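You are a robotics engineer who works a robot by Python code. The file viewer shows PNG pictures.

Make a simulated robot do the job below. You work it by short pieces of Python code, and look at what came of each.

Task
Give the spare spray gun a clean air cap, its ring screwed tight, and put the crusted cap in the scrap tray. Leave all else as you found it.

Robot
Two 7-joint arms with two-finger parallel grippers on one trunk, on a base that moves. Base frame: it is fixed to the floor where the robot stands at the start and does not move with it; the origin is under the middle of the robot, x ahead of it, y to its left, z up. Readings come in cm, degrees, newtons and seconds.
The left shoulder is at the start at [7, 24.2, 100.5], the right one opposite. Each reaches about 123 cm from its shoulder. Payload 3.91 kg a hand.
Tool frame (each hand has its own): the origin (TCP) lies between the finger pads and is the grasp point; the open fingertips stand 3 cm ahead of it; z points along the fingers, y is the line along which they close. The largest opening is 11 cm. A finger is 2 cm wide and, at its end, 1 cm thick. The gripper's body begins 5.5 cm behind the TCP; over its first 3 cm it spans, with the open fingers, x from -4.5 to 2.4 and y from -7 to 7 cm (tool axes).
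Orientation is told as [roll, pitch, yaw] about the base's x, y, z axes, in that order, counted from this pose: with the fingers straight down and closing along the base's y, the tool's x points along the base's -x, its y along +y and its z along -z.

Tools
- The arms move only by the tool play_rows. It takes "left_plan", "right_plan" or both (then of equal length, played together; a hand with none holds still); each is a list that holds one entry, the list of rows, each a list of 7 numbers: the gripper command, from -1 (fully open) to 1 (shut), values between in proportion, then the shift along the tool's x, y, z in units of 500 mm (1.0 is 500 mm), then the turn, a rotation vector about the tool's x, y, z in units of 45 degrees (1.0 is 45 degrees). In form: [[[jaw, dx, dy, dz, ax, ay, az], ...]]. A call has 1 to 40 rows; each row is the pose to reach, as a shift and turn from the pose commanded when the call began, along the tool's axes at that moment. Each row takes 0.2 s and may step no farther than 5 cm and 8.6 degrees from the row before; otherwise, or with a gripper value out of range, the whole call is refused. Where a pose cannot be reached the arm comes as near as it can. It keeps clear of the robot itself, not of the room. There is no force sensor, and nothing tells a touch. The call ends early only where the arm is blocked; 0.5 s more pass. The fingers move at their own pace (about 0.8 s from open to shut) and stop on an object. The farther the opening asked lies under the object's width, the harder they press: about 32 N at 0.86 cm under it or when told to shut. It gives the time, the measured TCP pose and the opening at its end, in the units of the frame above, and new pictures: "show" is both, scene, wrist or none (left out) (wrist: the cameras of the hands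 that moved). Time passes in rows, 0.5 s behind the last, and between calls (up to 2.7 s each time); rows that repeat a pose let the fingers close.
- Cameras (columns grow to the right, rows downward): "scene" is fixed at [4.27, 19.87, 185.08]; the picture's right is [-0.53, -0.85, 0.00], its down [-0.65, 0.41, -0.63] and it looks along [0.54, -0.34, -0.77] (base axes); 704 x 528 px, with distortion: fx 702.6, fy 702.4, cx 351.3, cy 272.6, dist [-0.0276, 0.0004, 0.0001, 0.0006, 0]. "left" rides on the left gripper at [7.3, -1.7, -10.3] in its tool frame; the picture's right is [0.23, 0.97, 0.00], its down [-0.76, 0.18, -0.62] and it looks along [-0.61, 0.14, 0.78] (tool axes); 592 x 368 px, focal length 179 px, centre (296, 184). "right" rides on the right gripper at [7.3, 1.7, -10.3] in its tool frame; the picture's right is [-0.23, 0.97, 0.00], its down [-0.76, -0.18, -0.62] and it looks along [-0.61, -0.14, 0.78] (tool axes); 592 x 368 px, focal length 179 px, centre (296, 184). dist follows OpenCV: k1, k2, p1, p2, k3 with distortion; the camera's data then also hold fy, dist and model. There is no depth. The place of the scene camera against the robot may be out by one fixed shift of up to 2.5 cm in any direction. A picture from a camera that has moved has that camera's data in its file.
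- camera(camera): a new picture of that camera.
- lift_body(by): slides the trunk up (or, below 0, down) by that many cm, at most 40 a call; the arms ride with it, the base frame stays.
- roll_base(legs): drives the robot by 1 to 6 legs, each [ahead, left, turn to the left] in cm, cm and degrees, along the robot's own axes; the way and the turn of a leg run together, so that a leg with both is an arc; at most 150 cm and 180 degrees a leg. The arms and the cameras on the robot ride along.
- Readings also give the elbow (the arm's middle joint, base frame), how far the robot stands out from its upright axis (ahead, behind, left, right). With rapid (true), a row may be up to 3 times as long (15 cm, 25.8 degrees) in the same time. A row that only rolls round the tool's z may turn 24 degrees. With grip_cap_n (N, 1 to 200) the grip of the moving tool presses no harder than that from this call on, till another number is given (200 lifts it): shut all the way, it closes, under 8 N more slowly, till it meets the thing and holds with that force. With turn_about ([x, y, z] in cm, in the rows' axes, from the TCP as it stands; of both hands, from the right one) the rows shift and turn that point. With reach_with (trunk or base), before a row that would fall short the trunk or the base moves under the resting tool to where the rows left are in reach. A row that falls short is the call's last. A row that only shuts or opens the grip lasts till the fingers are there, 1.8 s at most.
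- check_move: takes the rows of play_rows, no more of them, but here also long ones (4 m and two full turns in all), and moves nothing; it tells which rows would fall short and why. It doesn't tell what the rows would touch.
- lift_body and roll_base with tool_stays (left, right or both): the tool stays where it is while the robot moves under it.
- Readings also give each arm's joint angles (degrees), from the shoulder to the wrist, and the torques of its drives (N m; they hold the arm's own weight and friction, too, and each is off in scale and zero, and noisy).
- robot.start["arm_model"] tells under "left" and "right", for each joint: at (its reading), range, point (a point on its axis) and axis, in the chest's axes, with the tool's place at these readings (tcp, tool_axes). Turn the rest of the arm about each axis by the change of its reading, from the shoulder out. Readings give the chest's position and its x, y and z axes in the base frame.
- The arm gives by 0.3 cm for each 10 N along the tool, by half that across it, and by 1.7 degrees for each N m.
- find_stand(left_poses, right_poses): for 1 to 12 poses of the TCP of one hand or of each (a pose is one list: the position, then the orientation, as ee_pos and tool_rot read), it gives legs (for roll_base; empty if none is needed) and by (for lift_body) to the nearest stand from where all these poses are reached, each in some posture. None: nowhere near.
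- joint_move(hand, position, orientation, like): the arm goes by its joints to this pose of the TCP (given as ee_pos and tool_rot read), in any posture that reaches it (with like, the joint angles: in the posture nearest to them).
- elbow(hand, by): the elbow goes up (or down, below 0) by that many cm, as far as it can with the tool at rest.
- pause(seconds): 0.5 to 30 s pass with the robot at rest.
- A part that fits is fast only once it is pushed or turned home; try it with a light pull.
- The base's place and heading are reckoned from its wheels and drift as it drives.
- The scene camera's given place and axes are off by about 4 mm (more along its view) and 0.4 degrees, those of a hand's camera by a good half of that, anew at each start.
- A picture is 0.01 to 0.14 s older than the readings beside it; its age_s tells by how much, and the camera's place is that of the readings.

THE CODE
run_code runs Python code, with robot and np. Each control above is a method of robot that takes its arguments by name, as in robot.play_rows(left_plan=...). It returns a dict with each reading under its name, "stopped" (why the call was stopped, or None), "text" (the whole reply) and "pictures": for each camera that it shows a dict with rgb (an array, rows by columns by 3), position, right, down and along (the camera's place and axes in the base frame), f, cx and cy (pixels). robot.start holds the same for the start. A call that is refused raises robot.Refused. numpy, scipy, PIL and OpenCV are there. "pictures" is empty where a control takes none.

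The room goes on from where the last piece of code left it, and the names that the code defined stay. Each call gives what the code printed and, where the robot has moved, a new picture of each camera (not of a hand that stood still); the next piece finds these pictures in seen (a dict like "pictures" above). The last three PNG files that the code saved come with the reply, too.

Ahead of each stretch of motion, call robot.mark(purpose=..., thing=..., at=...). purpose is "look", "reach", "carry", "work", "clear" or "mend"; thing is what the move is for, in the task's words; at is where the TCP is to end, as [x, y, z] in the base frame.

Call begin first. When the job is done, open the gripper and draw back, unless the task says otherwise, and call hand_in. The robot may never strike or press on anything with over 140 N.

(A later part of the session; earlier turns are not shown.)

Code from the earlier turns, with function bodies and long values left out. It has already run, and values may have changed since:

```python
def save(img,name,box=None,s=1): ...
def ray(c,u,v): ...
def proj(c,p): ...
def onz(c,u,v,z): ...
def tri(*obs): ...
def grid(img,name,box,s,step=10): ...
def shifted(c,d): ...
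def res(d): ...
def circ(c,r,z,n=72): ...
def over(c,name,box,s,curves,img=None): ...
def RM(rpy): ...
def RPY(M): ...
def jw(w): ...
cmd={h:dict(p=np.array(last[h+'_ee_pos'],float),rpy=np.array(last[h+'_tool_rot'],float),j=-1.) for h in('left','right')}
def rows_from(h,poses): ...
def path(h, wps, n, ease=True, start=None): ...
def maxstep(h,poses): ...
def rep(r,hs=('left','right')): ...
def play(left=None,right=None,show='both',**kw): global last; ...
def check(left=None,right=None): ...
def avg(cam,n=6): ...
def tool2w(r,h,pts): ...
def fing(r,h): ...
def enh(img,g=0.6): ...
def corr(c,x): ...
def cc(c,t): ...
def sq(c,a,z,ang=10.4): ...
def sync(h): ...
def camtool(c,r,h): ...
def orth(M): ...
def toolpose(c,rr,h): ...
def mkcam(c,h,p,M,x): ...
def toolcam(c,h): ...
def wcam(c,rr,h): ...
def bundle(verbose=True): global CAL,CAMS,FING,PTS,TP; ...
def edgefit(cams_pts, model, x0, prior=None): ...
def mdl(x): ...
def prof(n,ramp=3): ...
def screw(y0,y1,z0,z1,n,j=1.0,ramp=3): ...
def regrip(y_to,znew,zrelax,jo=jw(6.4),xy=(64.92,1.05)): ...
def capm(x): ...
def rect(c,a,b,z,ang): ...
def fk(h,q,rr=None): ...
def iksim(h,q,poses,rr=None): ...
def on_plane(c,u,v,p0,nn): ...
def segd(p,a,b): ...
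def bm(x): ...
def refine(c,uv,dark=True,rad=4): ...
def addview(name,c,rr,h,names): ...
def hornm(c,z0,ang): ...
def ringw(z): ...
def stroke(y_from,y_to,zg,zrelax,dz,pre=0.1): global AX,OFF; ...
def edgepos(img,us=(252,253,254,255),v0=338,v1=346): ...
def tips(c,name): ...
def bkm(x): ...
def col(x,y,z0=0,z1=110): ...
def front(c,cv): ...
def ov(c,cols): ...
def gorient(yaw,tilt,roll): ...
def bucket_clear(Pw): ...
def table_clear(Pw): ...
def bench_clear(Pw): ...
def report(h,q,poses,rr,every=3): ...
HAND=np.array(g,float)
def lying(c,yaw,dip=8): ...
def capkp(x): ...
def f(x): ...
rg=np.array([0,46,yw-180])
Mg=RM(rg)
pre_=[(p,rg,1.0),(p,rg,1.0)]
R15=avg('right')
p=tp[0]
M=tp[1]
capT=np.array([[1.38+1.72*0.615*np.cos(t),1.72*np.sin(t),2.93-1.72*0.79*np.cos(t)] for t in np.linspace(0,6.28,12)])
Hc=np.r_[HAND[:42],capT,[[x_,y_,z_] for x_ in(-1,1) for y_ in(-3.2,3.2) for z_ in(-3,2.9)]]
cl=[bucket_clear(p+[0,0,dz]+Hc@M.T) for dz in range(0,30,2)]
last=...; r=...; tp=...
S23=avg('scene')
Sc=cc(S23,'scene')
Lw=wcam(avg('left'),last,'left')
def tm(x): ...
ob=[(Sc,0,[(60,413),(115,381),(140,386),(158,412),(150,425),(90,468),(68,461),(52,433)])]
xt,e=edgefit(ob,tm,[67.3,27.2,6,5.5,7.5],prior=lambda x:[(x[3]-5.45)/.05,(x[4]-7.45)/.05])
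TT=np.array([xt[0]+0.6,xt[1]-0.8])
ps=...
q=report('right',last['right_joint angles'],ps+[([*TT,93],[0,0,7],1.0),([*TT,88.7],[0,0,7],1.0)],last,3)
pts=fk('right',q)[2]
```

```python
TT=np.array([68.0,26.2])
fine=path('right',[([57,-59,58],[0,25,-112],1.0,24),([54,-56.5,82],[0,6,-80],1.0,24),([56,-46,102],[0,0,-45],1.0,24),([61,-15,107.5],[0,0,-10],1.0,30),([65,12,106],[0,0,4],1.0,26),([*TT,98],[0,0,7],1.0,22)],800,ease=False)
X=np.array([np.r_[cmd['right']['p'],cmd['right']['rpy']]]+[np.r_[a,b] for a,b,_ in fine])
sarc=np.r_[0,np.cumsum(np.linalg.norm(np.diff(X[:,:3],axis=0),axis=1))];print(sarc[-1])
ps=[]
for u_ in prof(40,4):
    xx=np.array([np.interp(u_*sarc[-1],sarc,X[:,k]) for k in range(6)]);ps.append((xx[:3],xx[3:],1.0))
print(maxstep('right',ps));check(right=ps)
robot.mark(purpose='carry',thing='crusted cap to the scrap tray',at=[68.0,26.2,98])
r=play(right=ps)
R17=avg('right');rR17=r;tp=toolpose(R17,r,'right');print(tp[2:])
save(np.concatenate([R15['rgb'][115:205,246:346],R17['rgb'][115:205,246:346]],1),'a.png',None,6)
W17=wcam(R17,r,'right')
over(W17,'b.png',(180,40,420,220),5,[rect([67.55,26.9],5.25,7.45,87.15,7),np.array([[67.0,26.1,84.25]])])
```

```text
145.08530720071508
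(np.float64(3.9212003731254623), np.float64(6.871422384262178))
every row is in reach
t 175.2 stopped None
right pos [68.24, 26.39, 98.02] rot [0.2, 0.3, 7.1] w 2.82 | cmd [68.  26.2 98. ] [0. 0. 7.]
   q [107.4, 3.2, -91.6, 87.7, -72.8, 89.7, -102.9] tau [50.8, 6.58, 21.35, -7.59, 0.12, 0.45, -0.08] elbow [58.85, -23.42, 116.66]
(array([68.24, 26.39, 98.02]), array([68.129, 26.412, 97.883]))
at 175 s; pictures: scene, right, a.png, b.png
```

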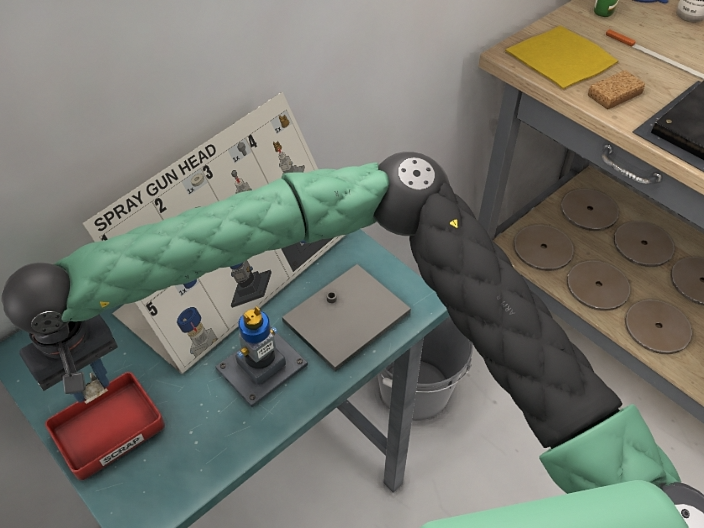

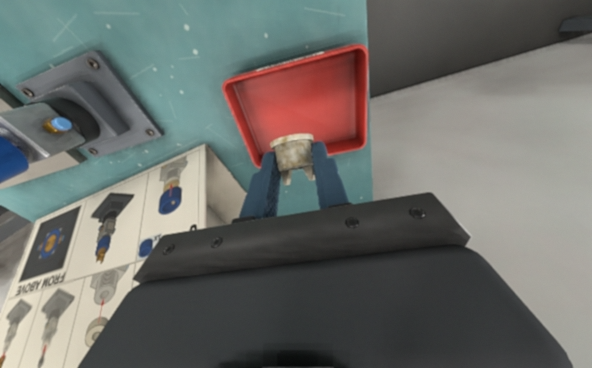

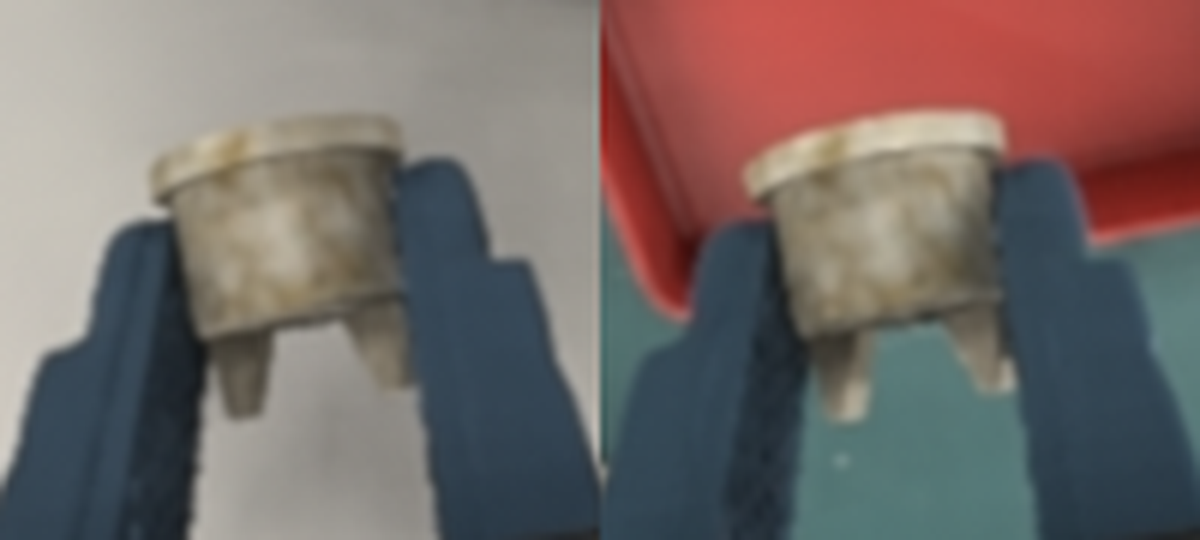

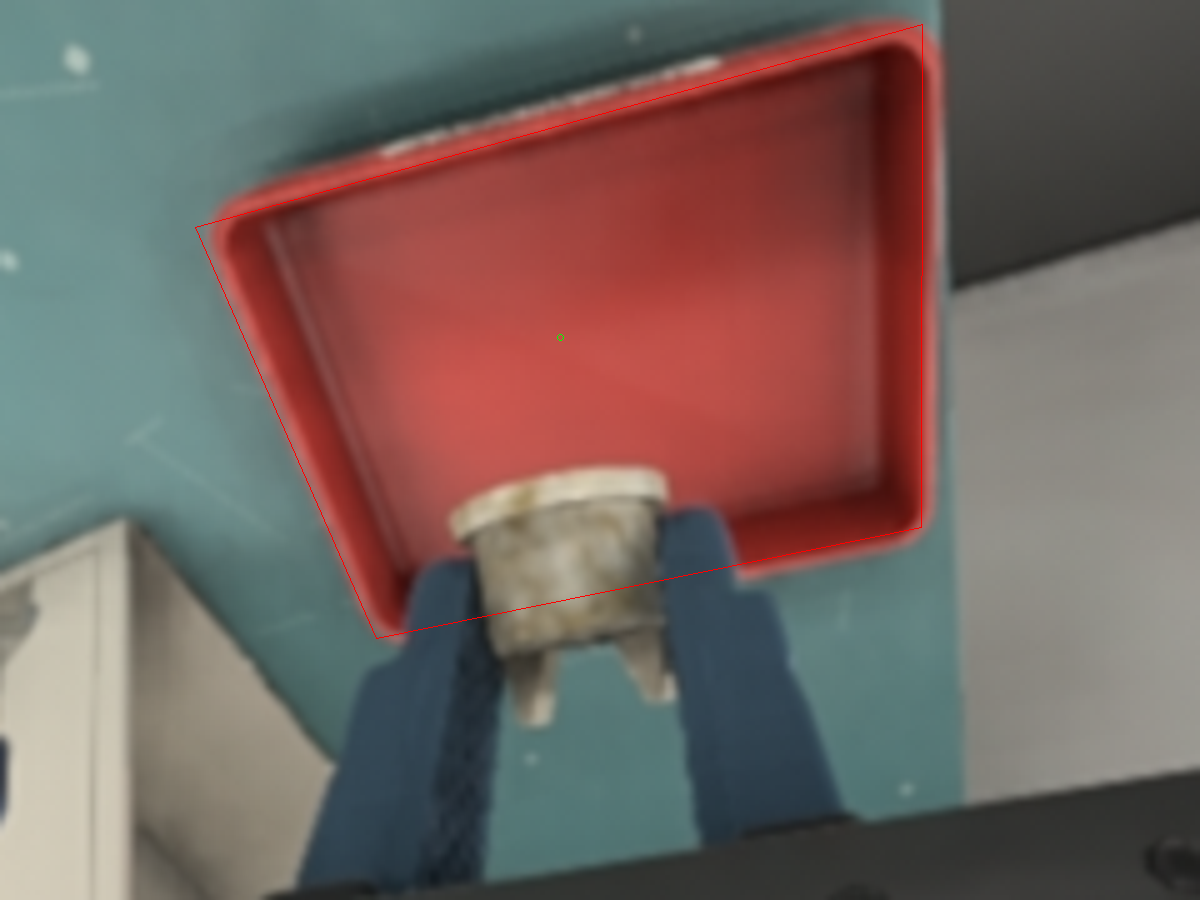

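```python
cmd['right']['p']=tp[0];cmd['right']['rpy']=RPY(tp[1])
ps=path('right',[([68.1,26.3,92],[0,0,7],1.0,1),([68.1,26.3,88.85],[0,0,7],1.0,1)],9)
ps+=[(ps[-1][0],ps[-1][1],1.0),(ps[-1][0],ps[-1][1],jw(5.5))]
robot.mark(purpose='carry',thing='crusted cap into the scrap tray',at=[68.1,26.3,88.85])
r=play(right=ps)
R18=avg('right');save(R18['rgb'],'a.png',(180,60,460,230),4.5)
```

```text
t 178.0 stopped None
right pos [68.22, 26.14, 88.87] rot [-0.1, -0.1, 7.1] w 5.51 | cmd [68.1  26.3  88.85] [0. 0. 7.]
   q [102.7, 3.3, -96.0, 90.3, -77.8, 84.7, -101.3] tau [51.05, 5.78, 21.22, -6.32, -0.03, 0.44, -0.07] elbow [60.02, -23.62, 112.34]
at 178 s; pictures: scene, right, a.png
```

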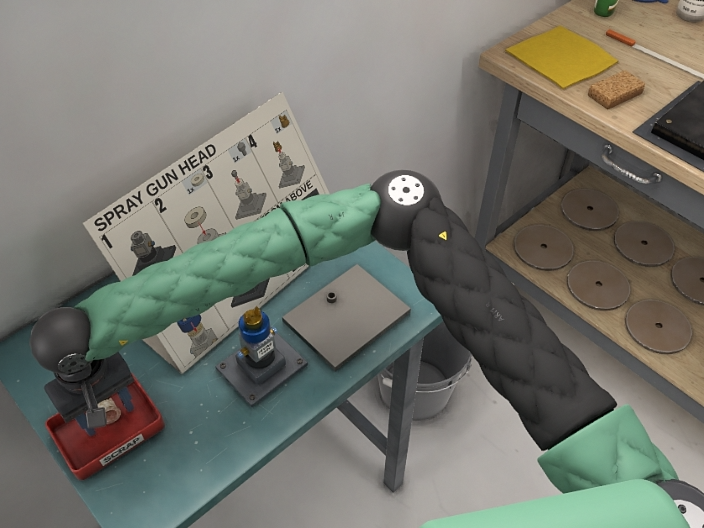

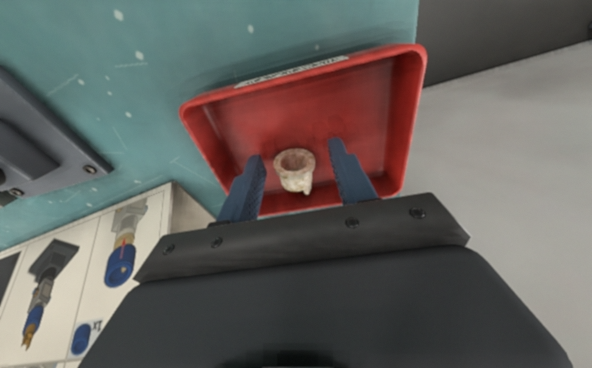

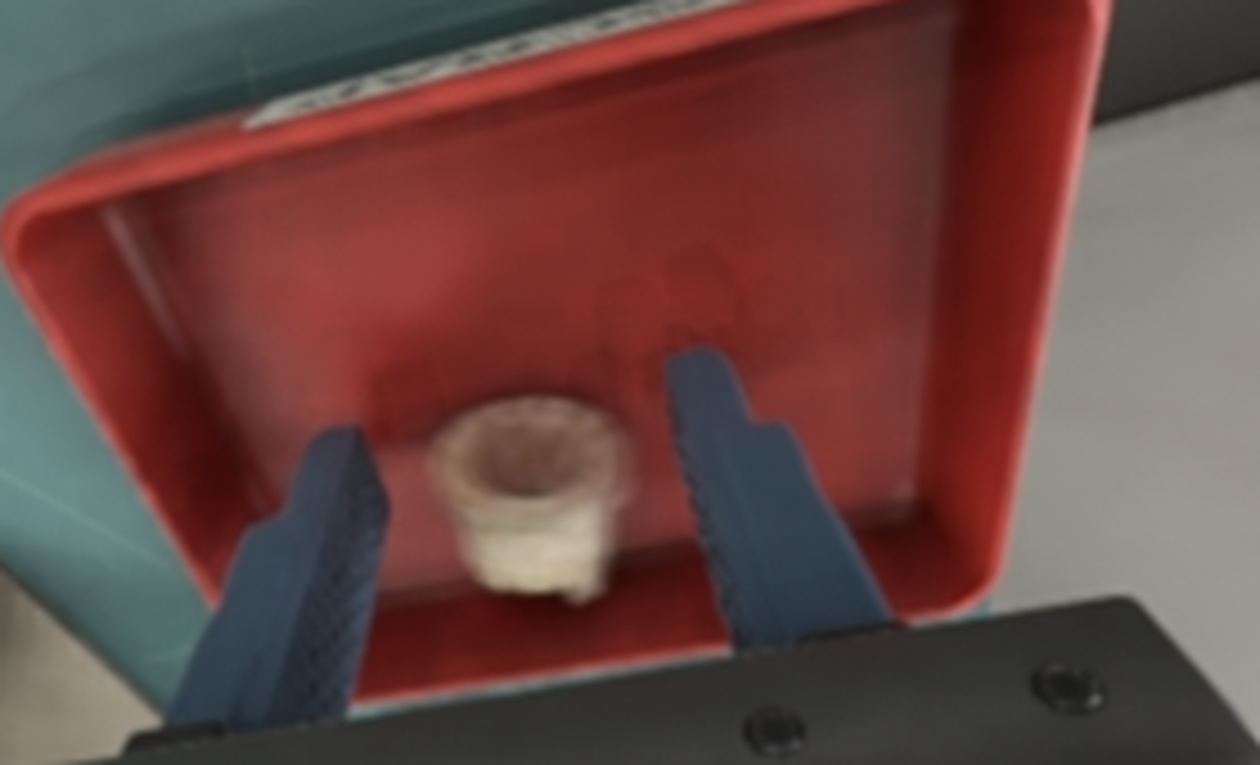

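```python
ps=path('right',[([68,26.2,95],[0,0,7],jw(6),0.8),([63,19,105],[0,0,7],jw(9),1),([53,2,110],[0,0,7],-1,1.4)],14)
print(maxstep('right',ps));check(right=ps)
robot.mark(purpose='clear',thing='crusted cap in the scrap tray',at=[53,2,110])
r=play(right=ps)
Sf=avg('scene');Lf=avg('left',2);Rf=avg('right',3)
save(np.concatenate([robot.start['pictures']['scene']['rgb'][250:490,30:490],Sf['rgb'][250:490,30:490]],0),'a.png',None,2.6)
save(Lf['rgb'],'b.png',(0,0,260,170),4.5)
save(Rf['rgb'],'c.png',(180,90,460,230),5)
```

```text
(np.float64(4.394986495840083), np.float64(0.0))
every row is in reach
t 182.0 stopped None
right pos [53.01, 2.19, 110.16] rot [-0.2, -0.1, 7.1] w 10.9 | cmd [ 53.   2. 110.] [0. 0. 7.]
   q [116.0, 29.5, -82.6, 118.6, -60.9, 96.1, -95.0] tau [40.82, 0.5, 18.36, -10.48, 0.04, 0.38, 0.01] elbow [50.56, -47.9, 122.27]
at 182 s; pictures: scene, right, a.png, b.png, c.png
```

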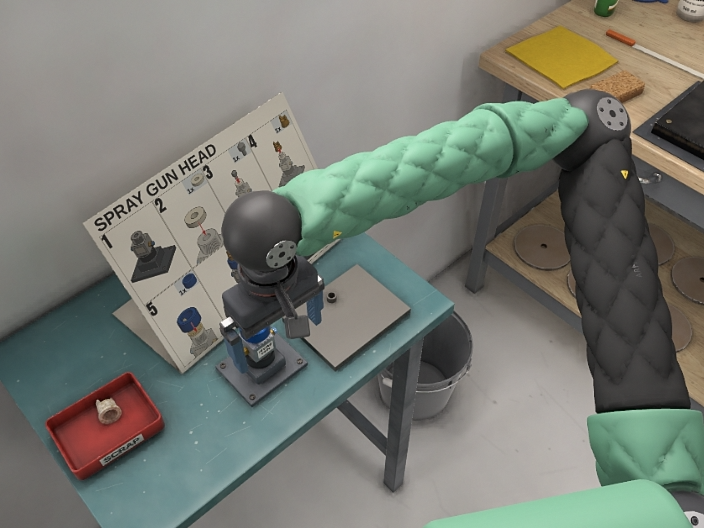

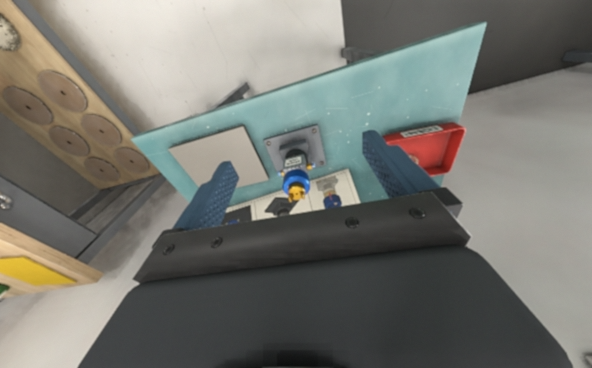

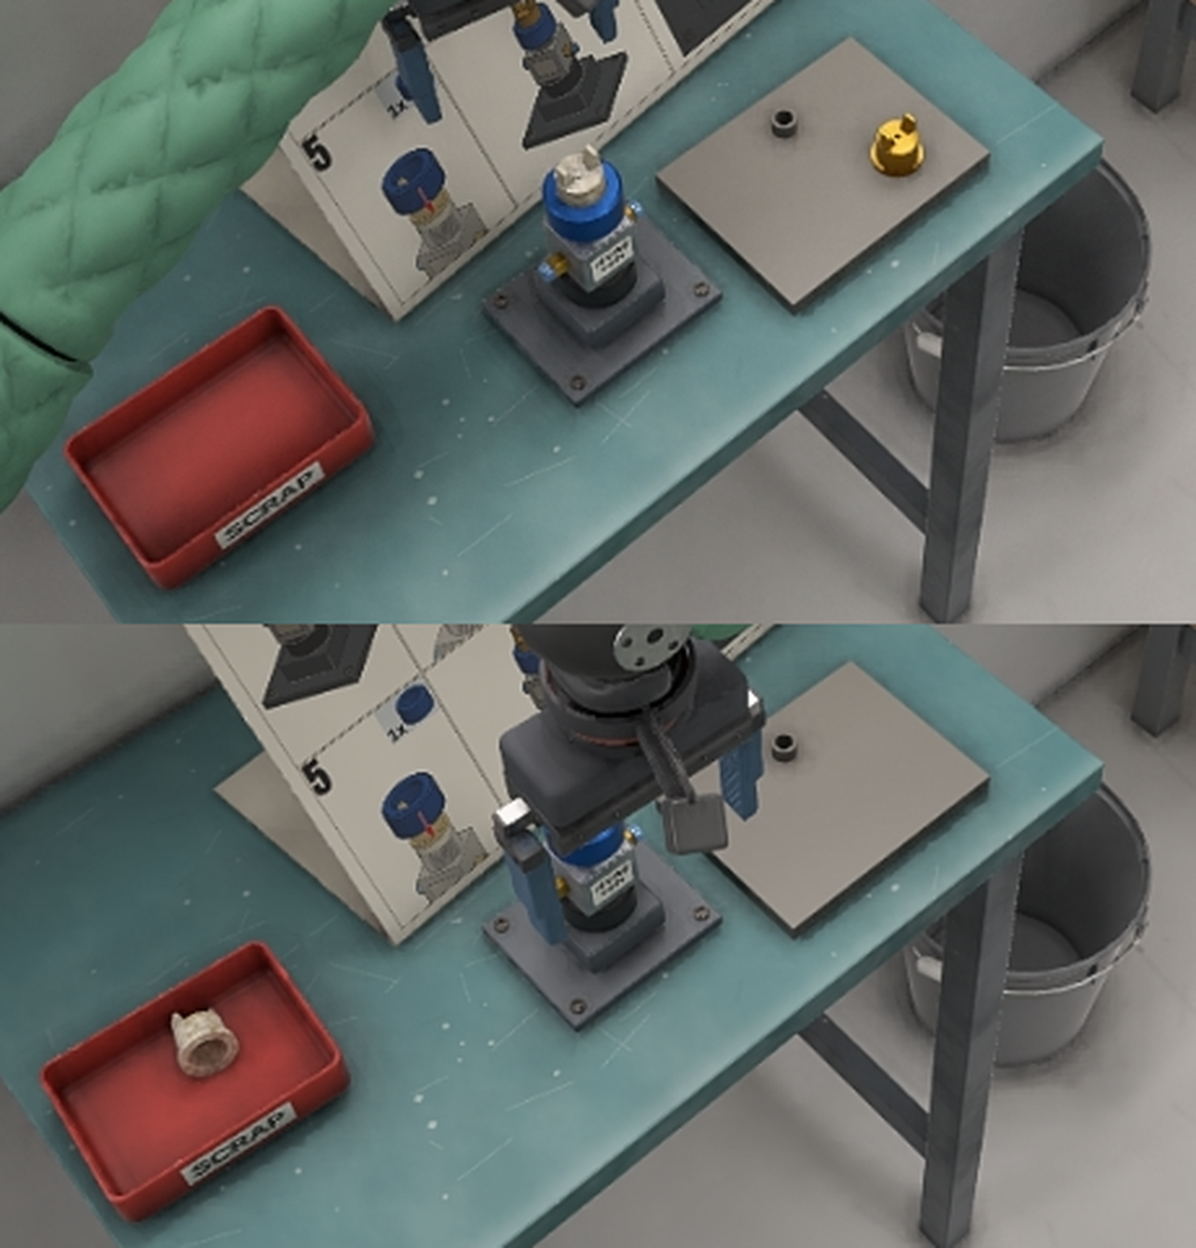

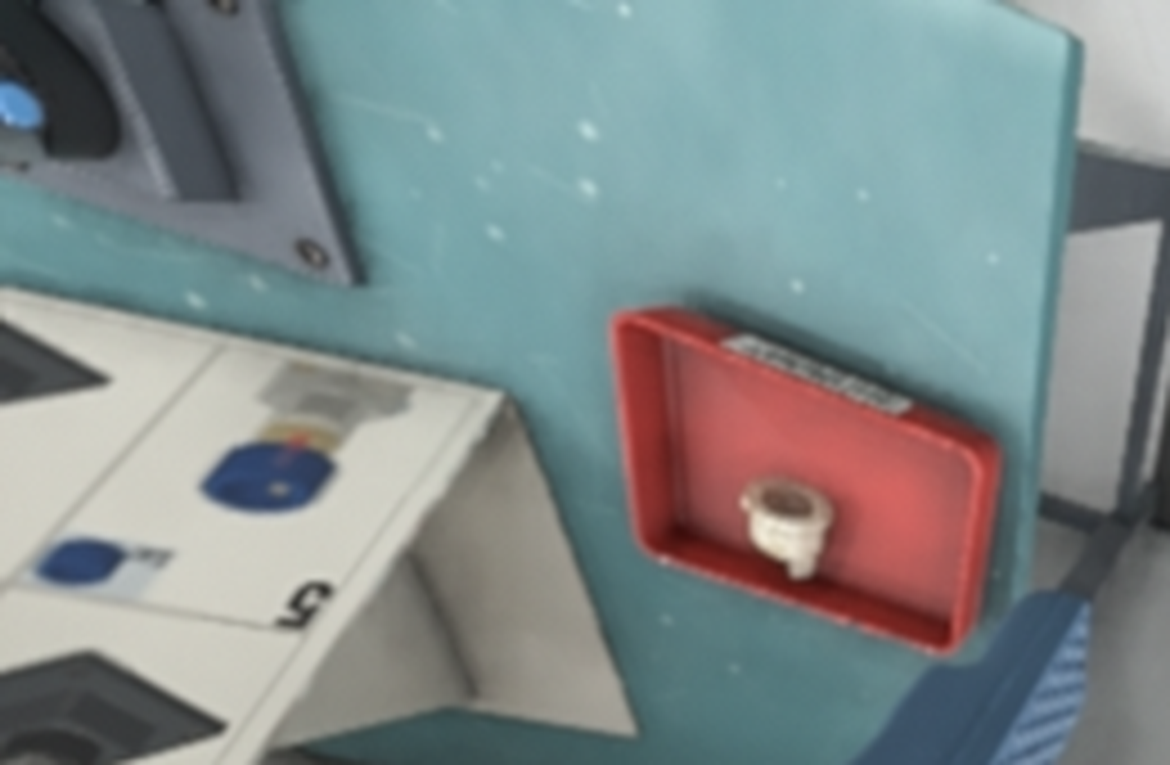

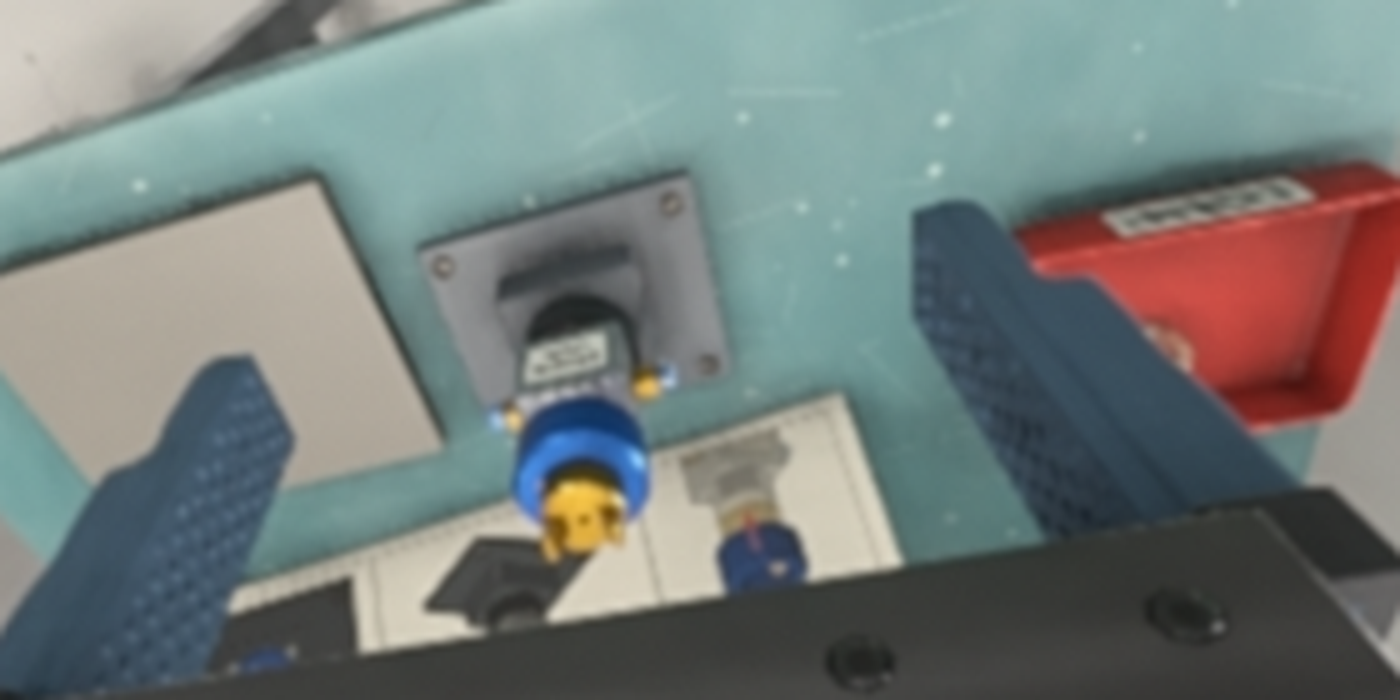

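Request:
hand_in()

```text
Handed in.
```

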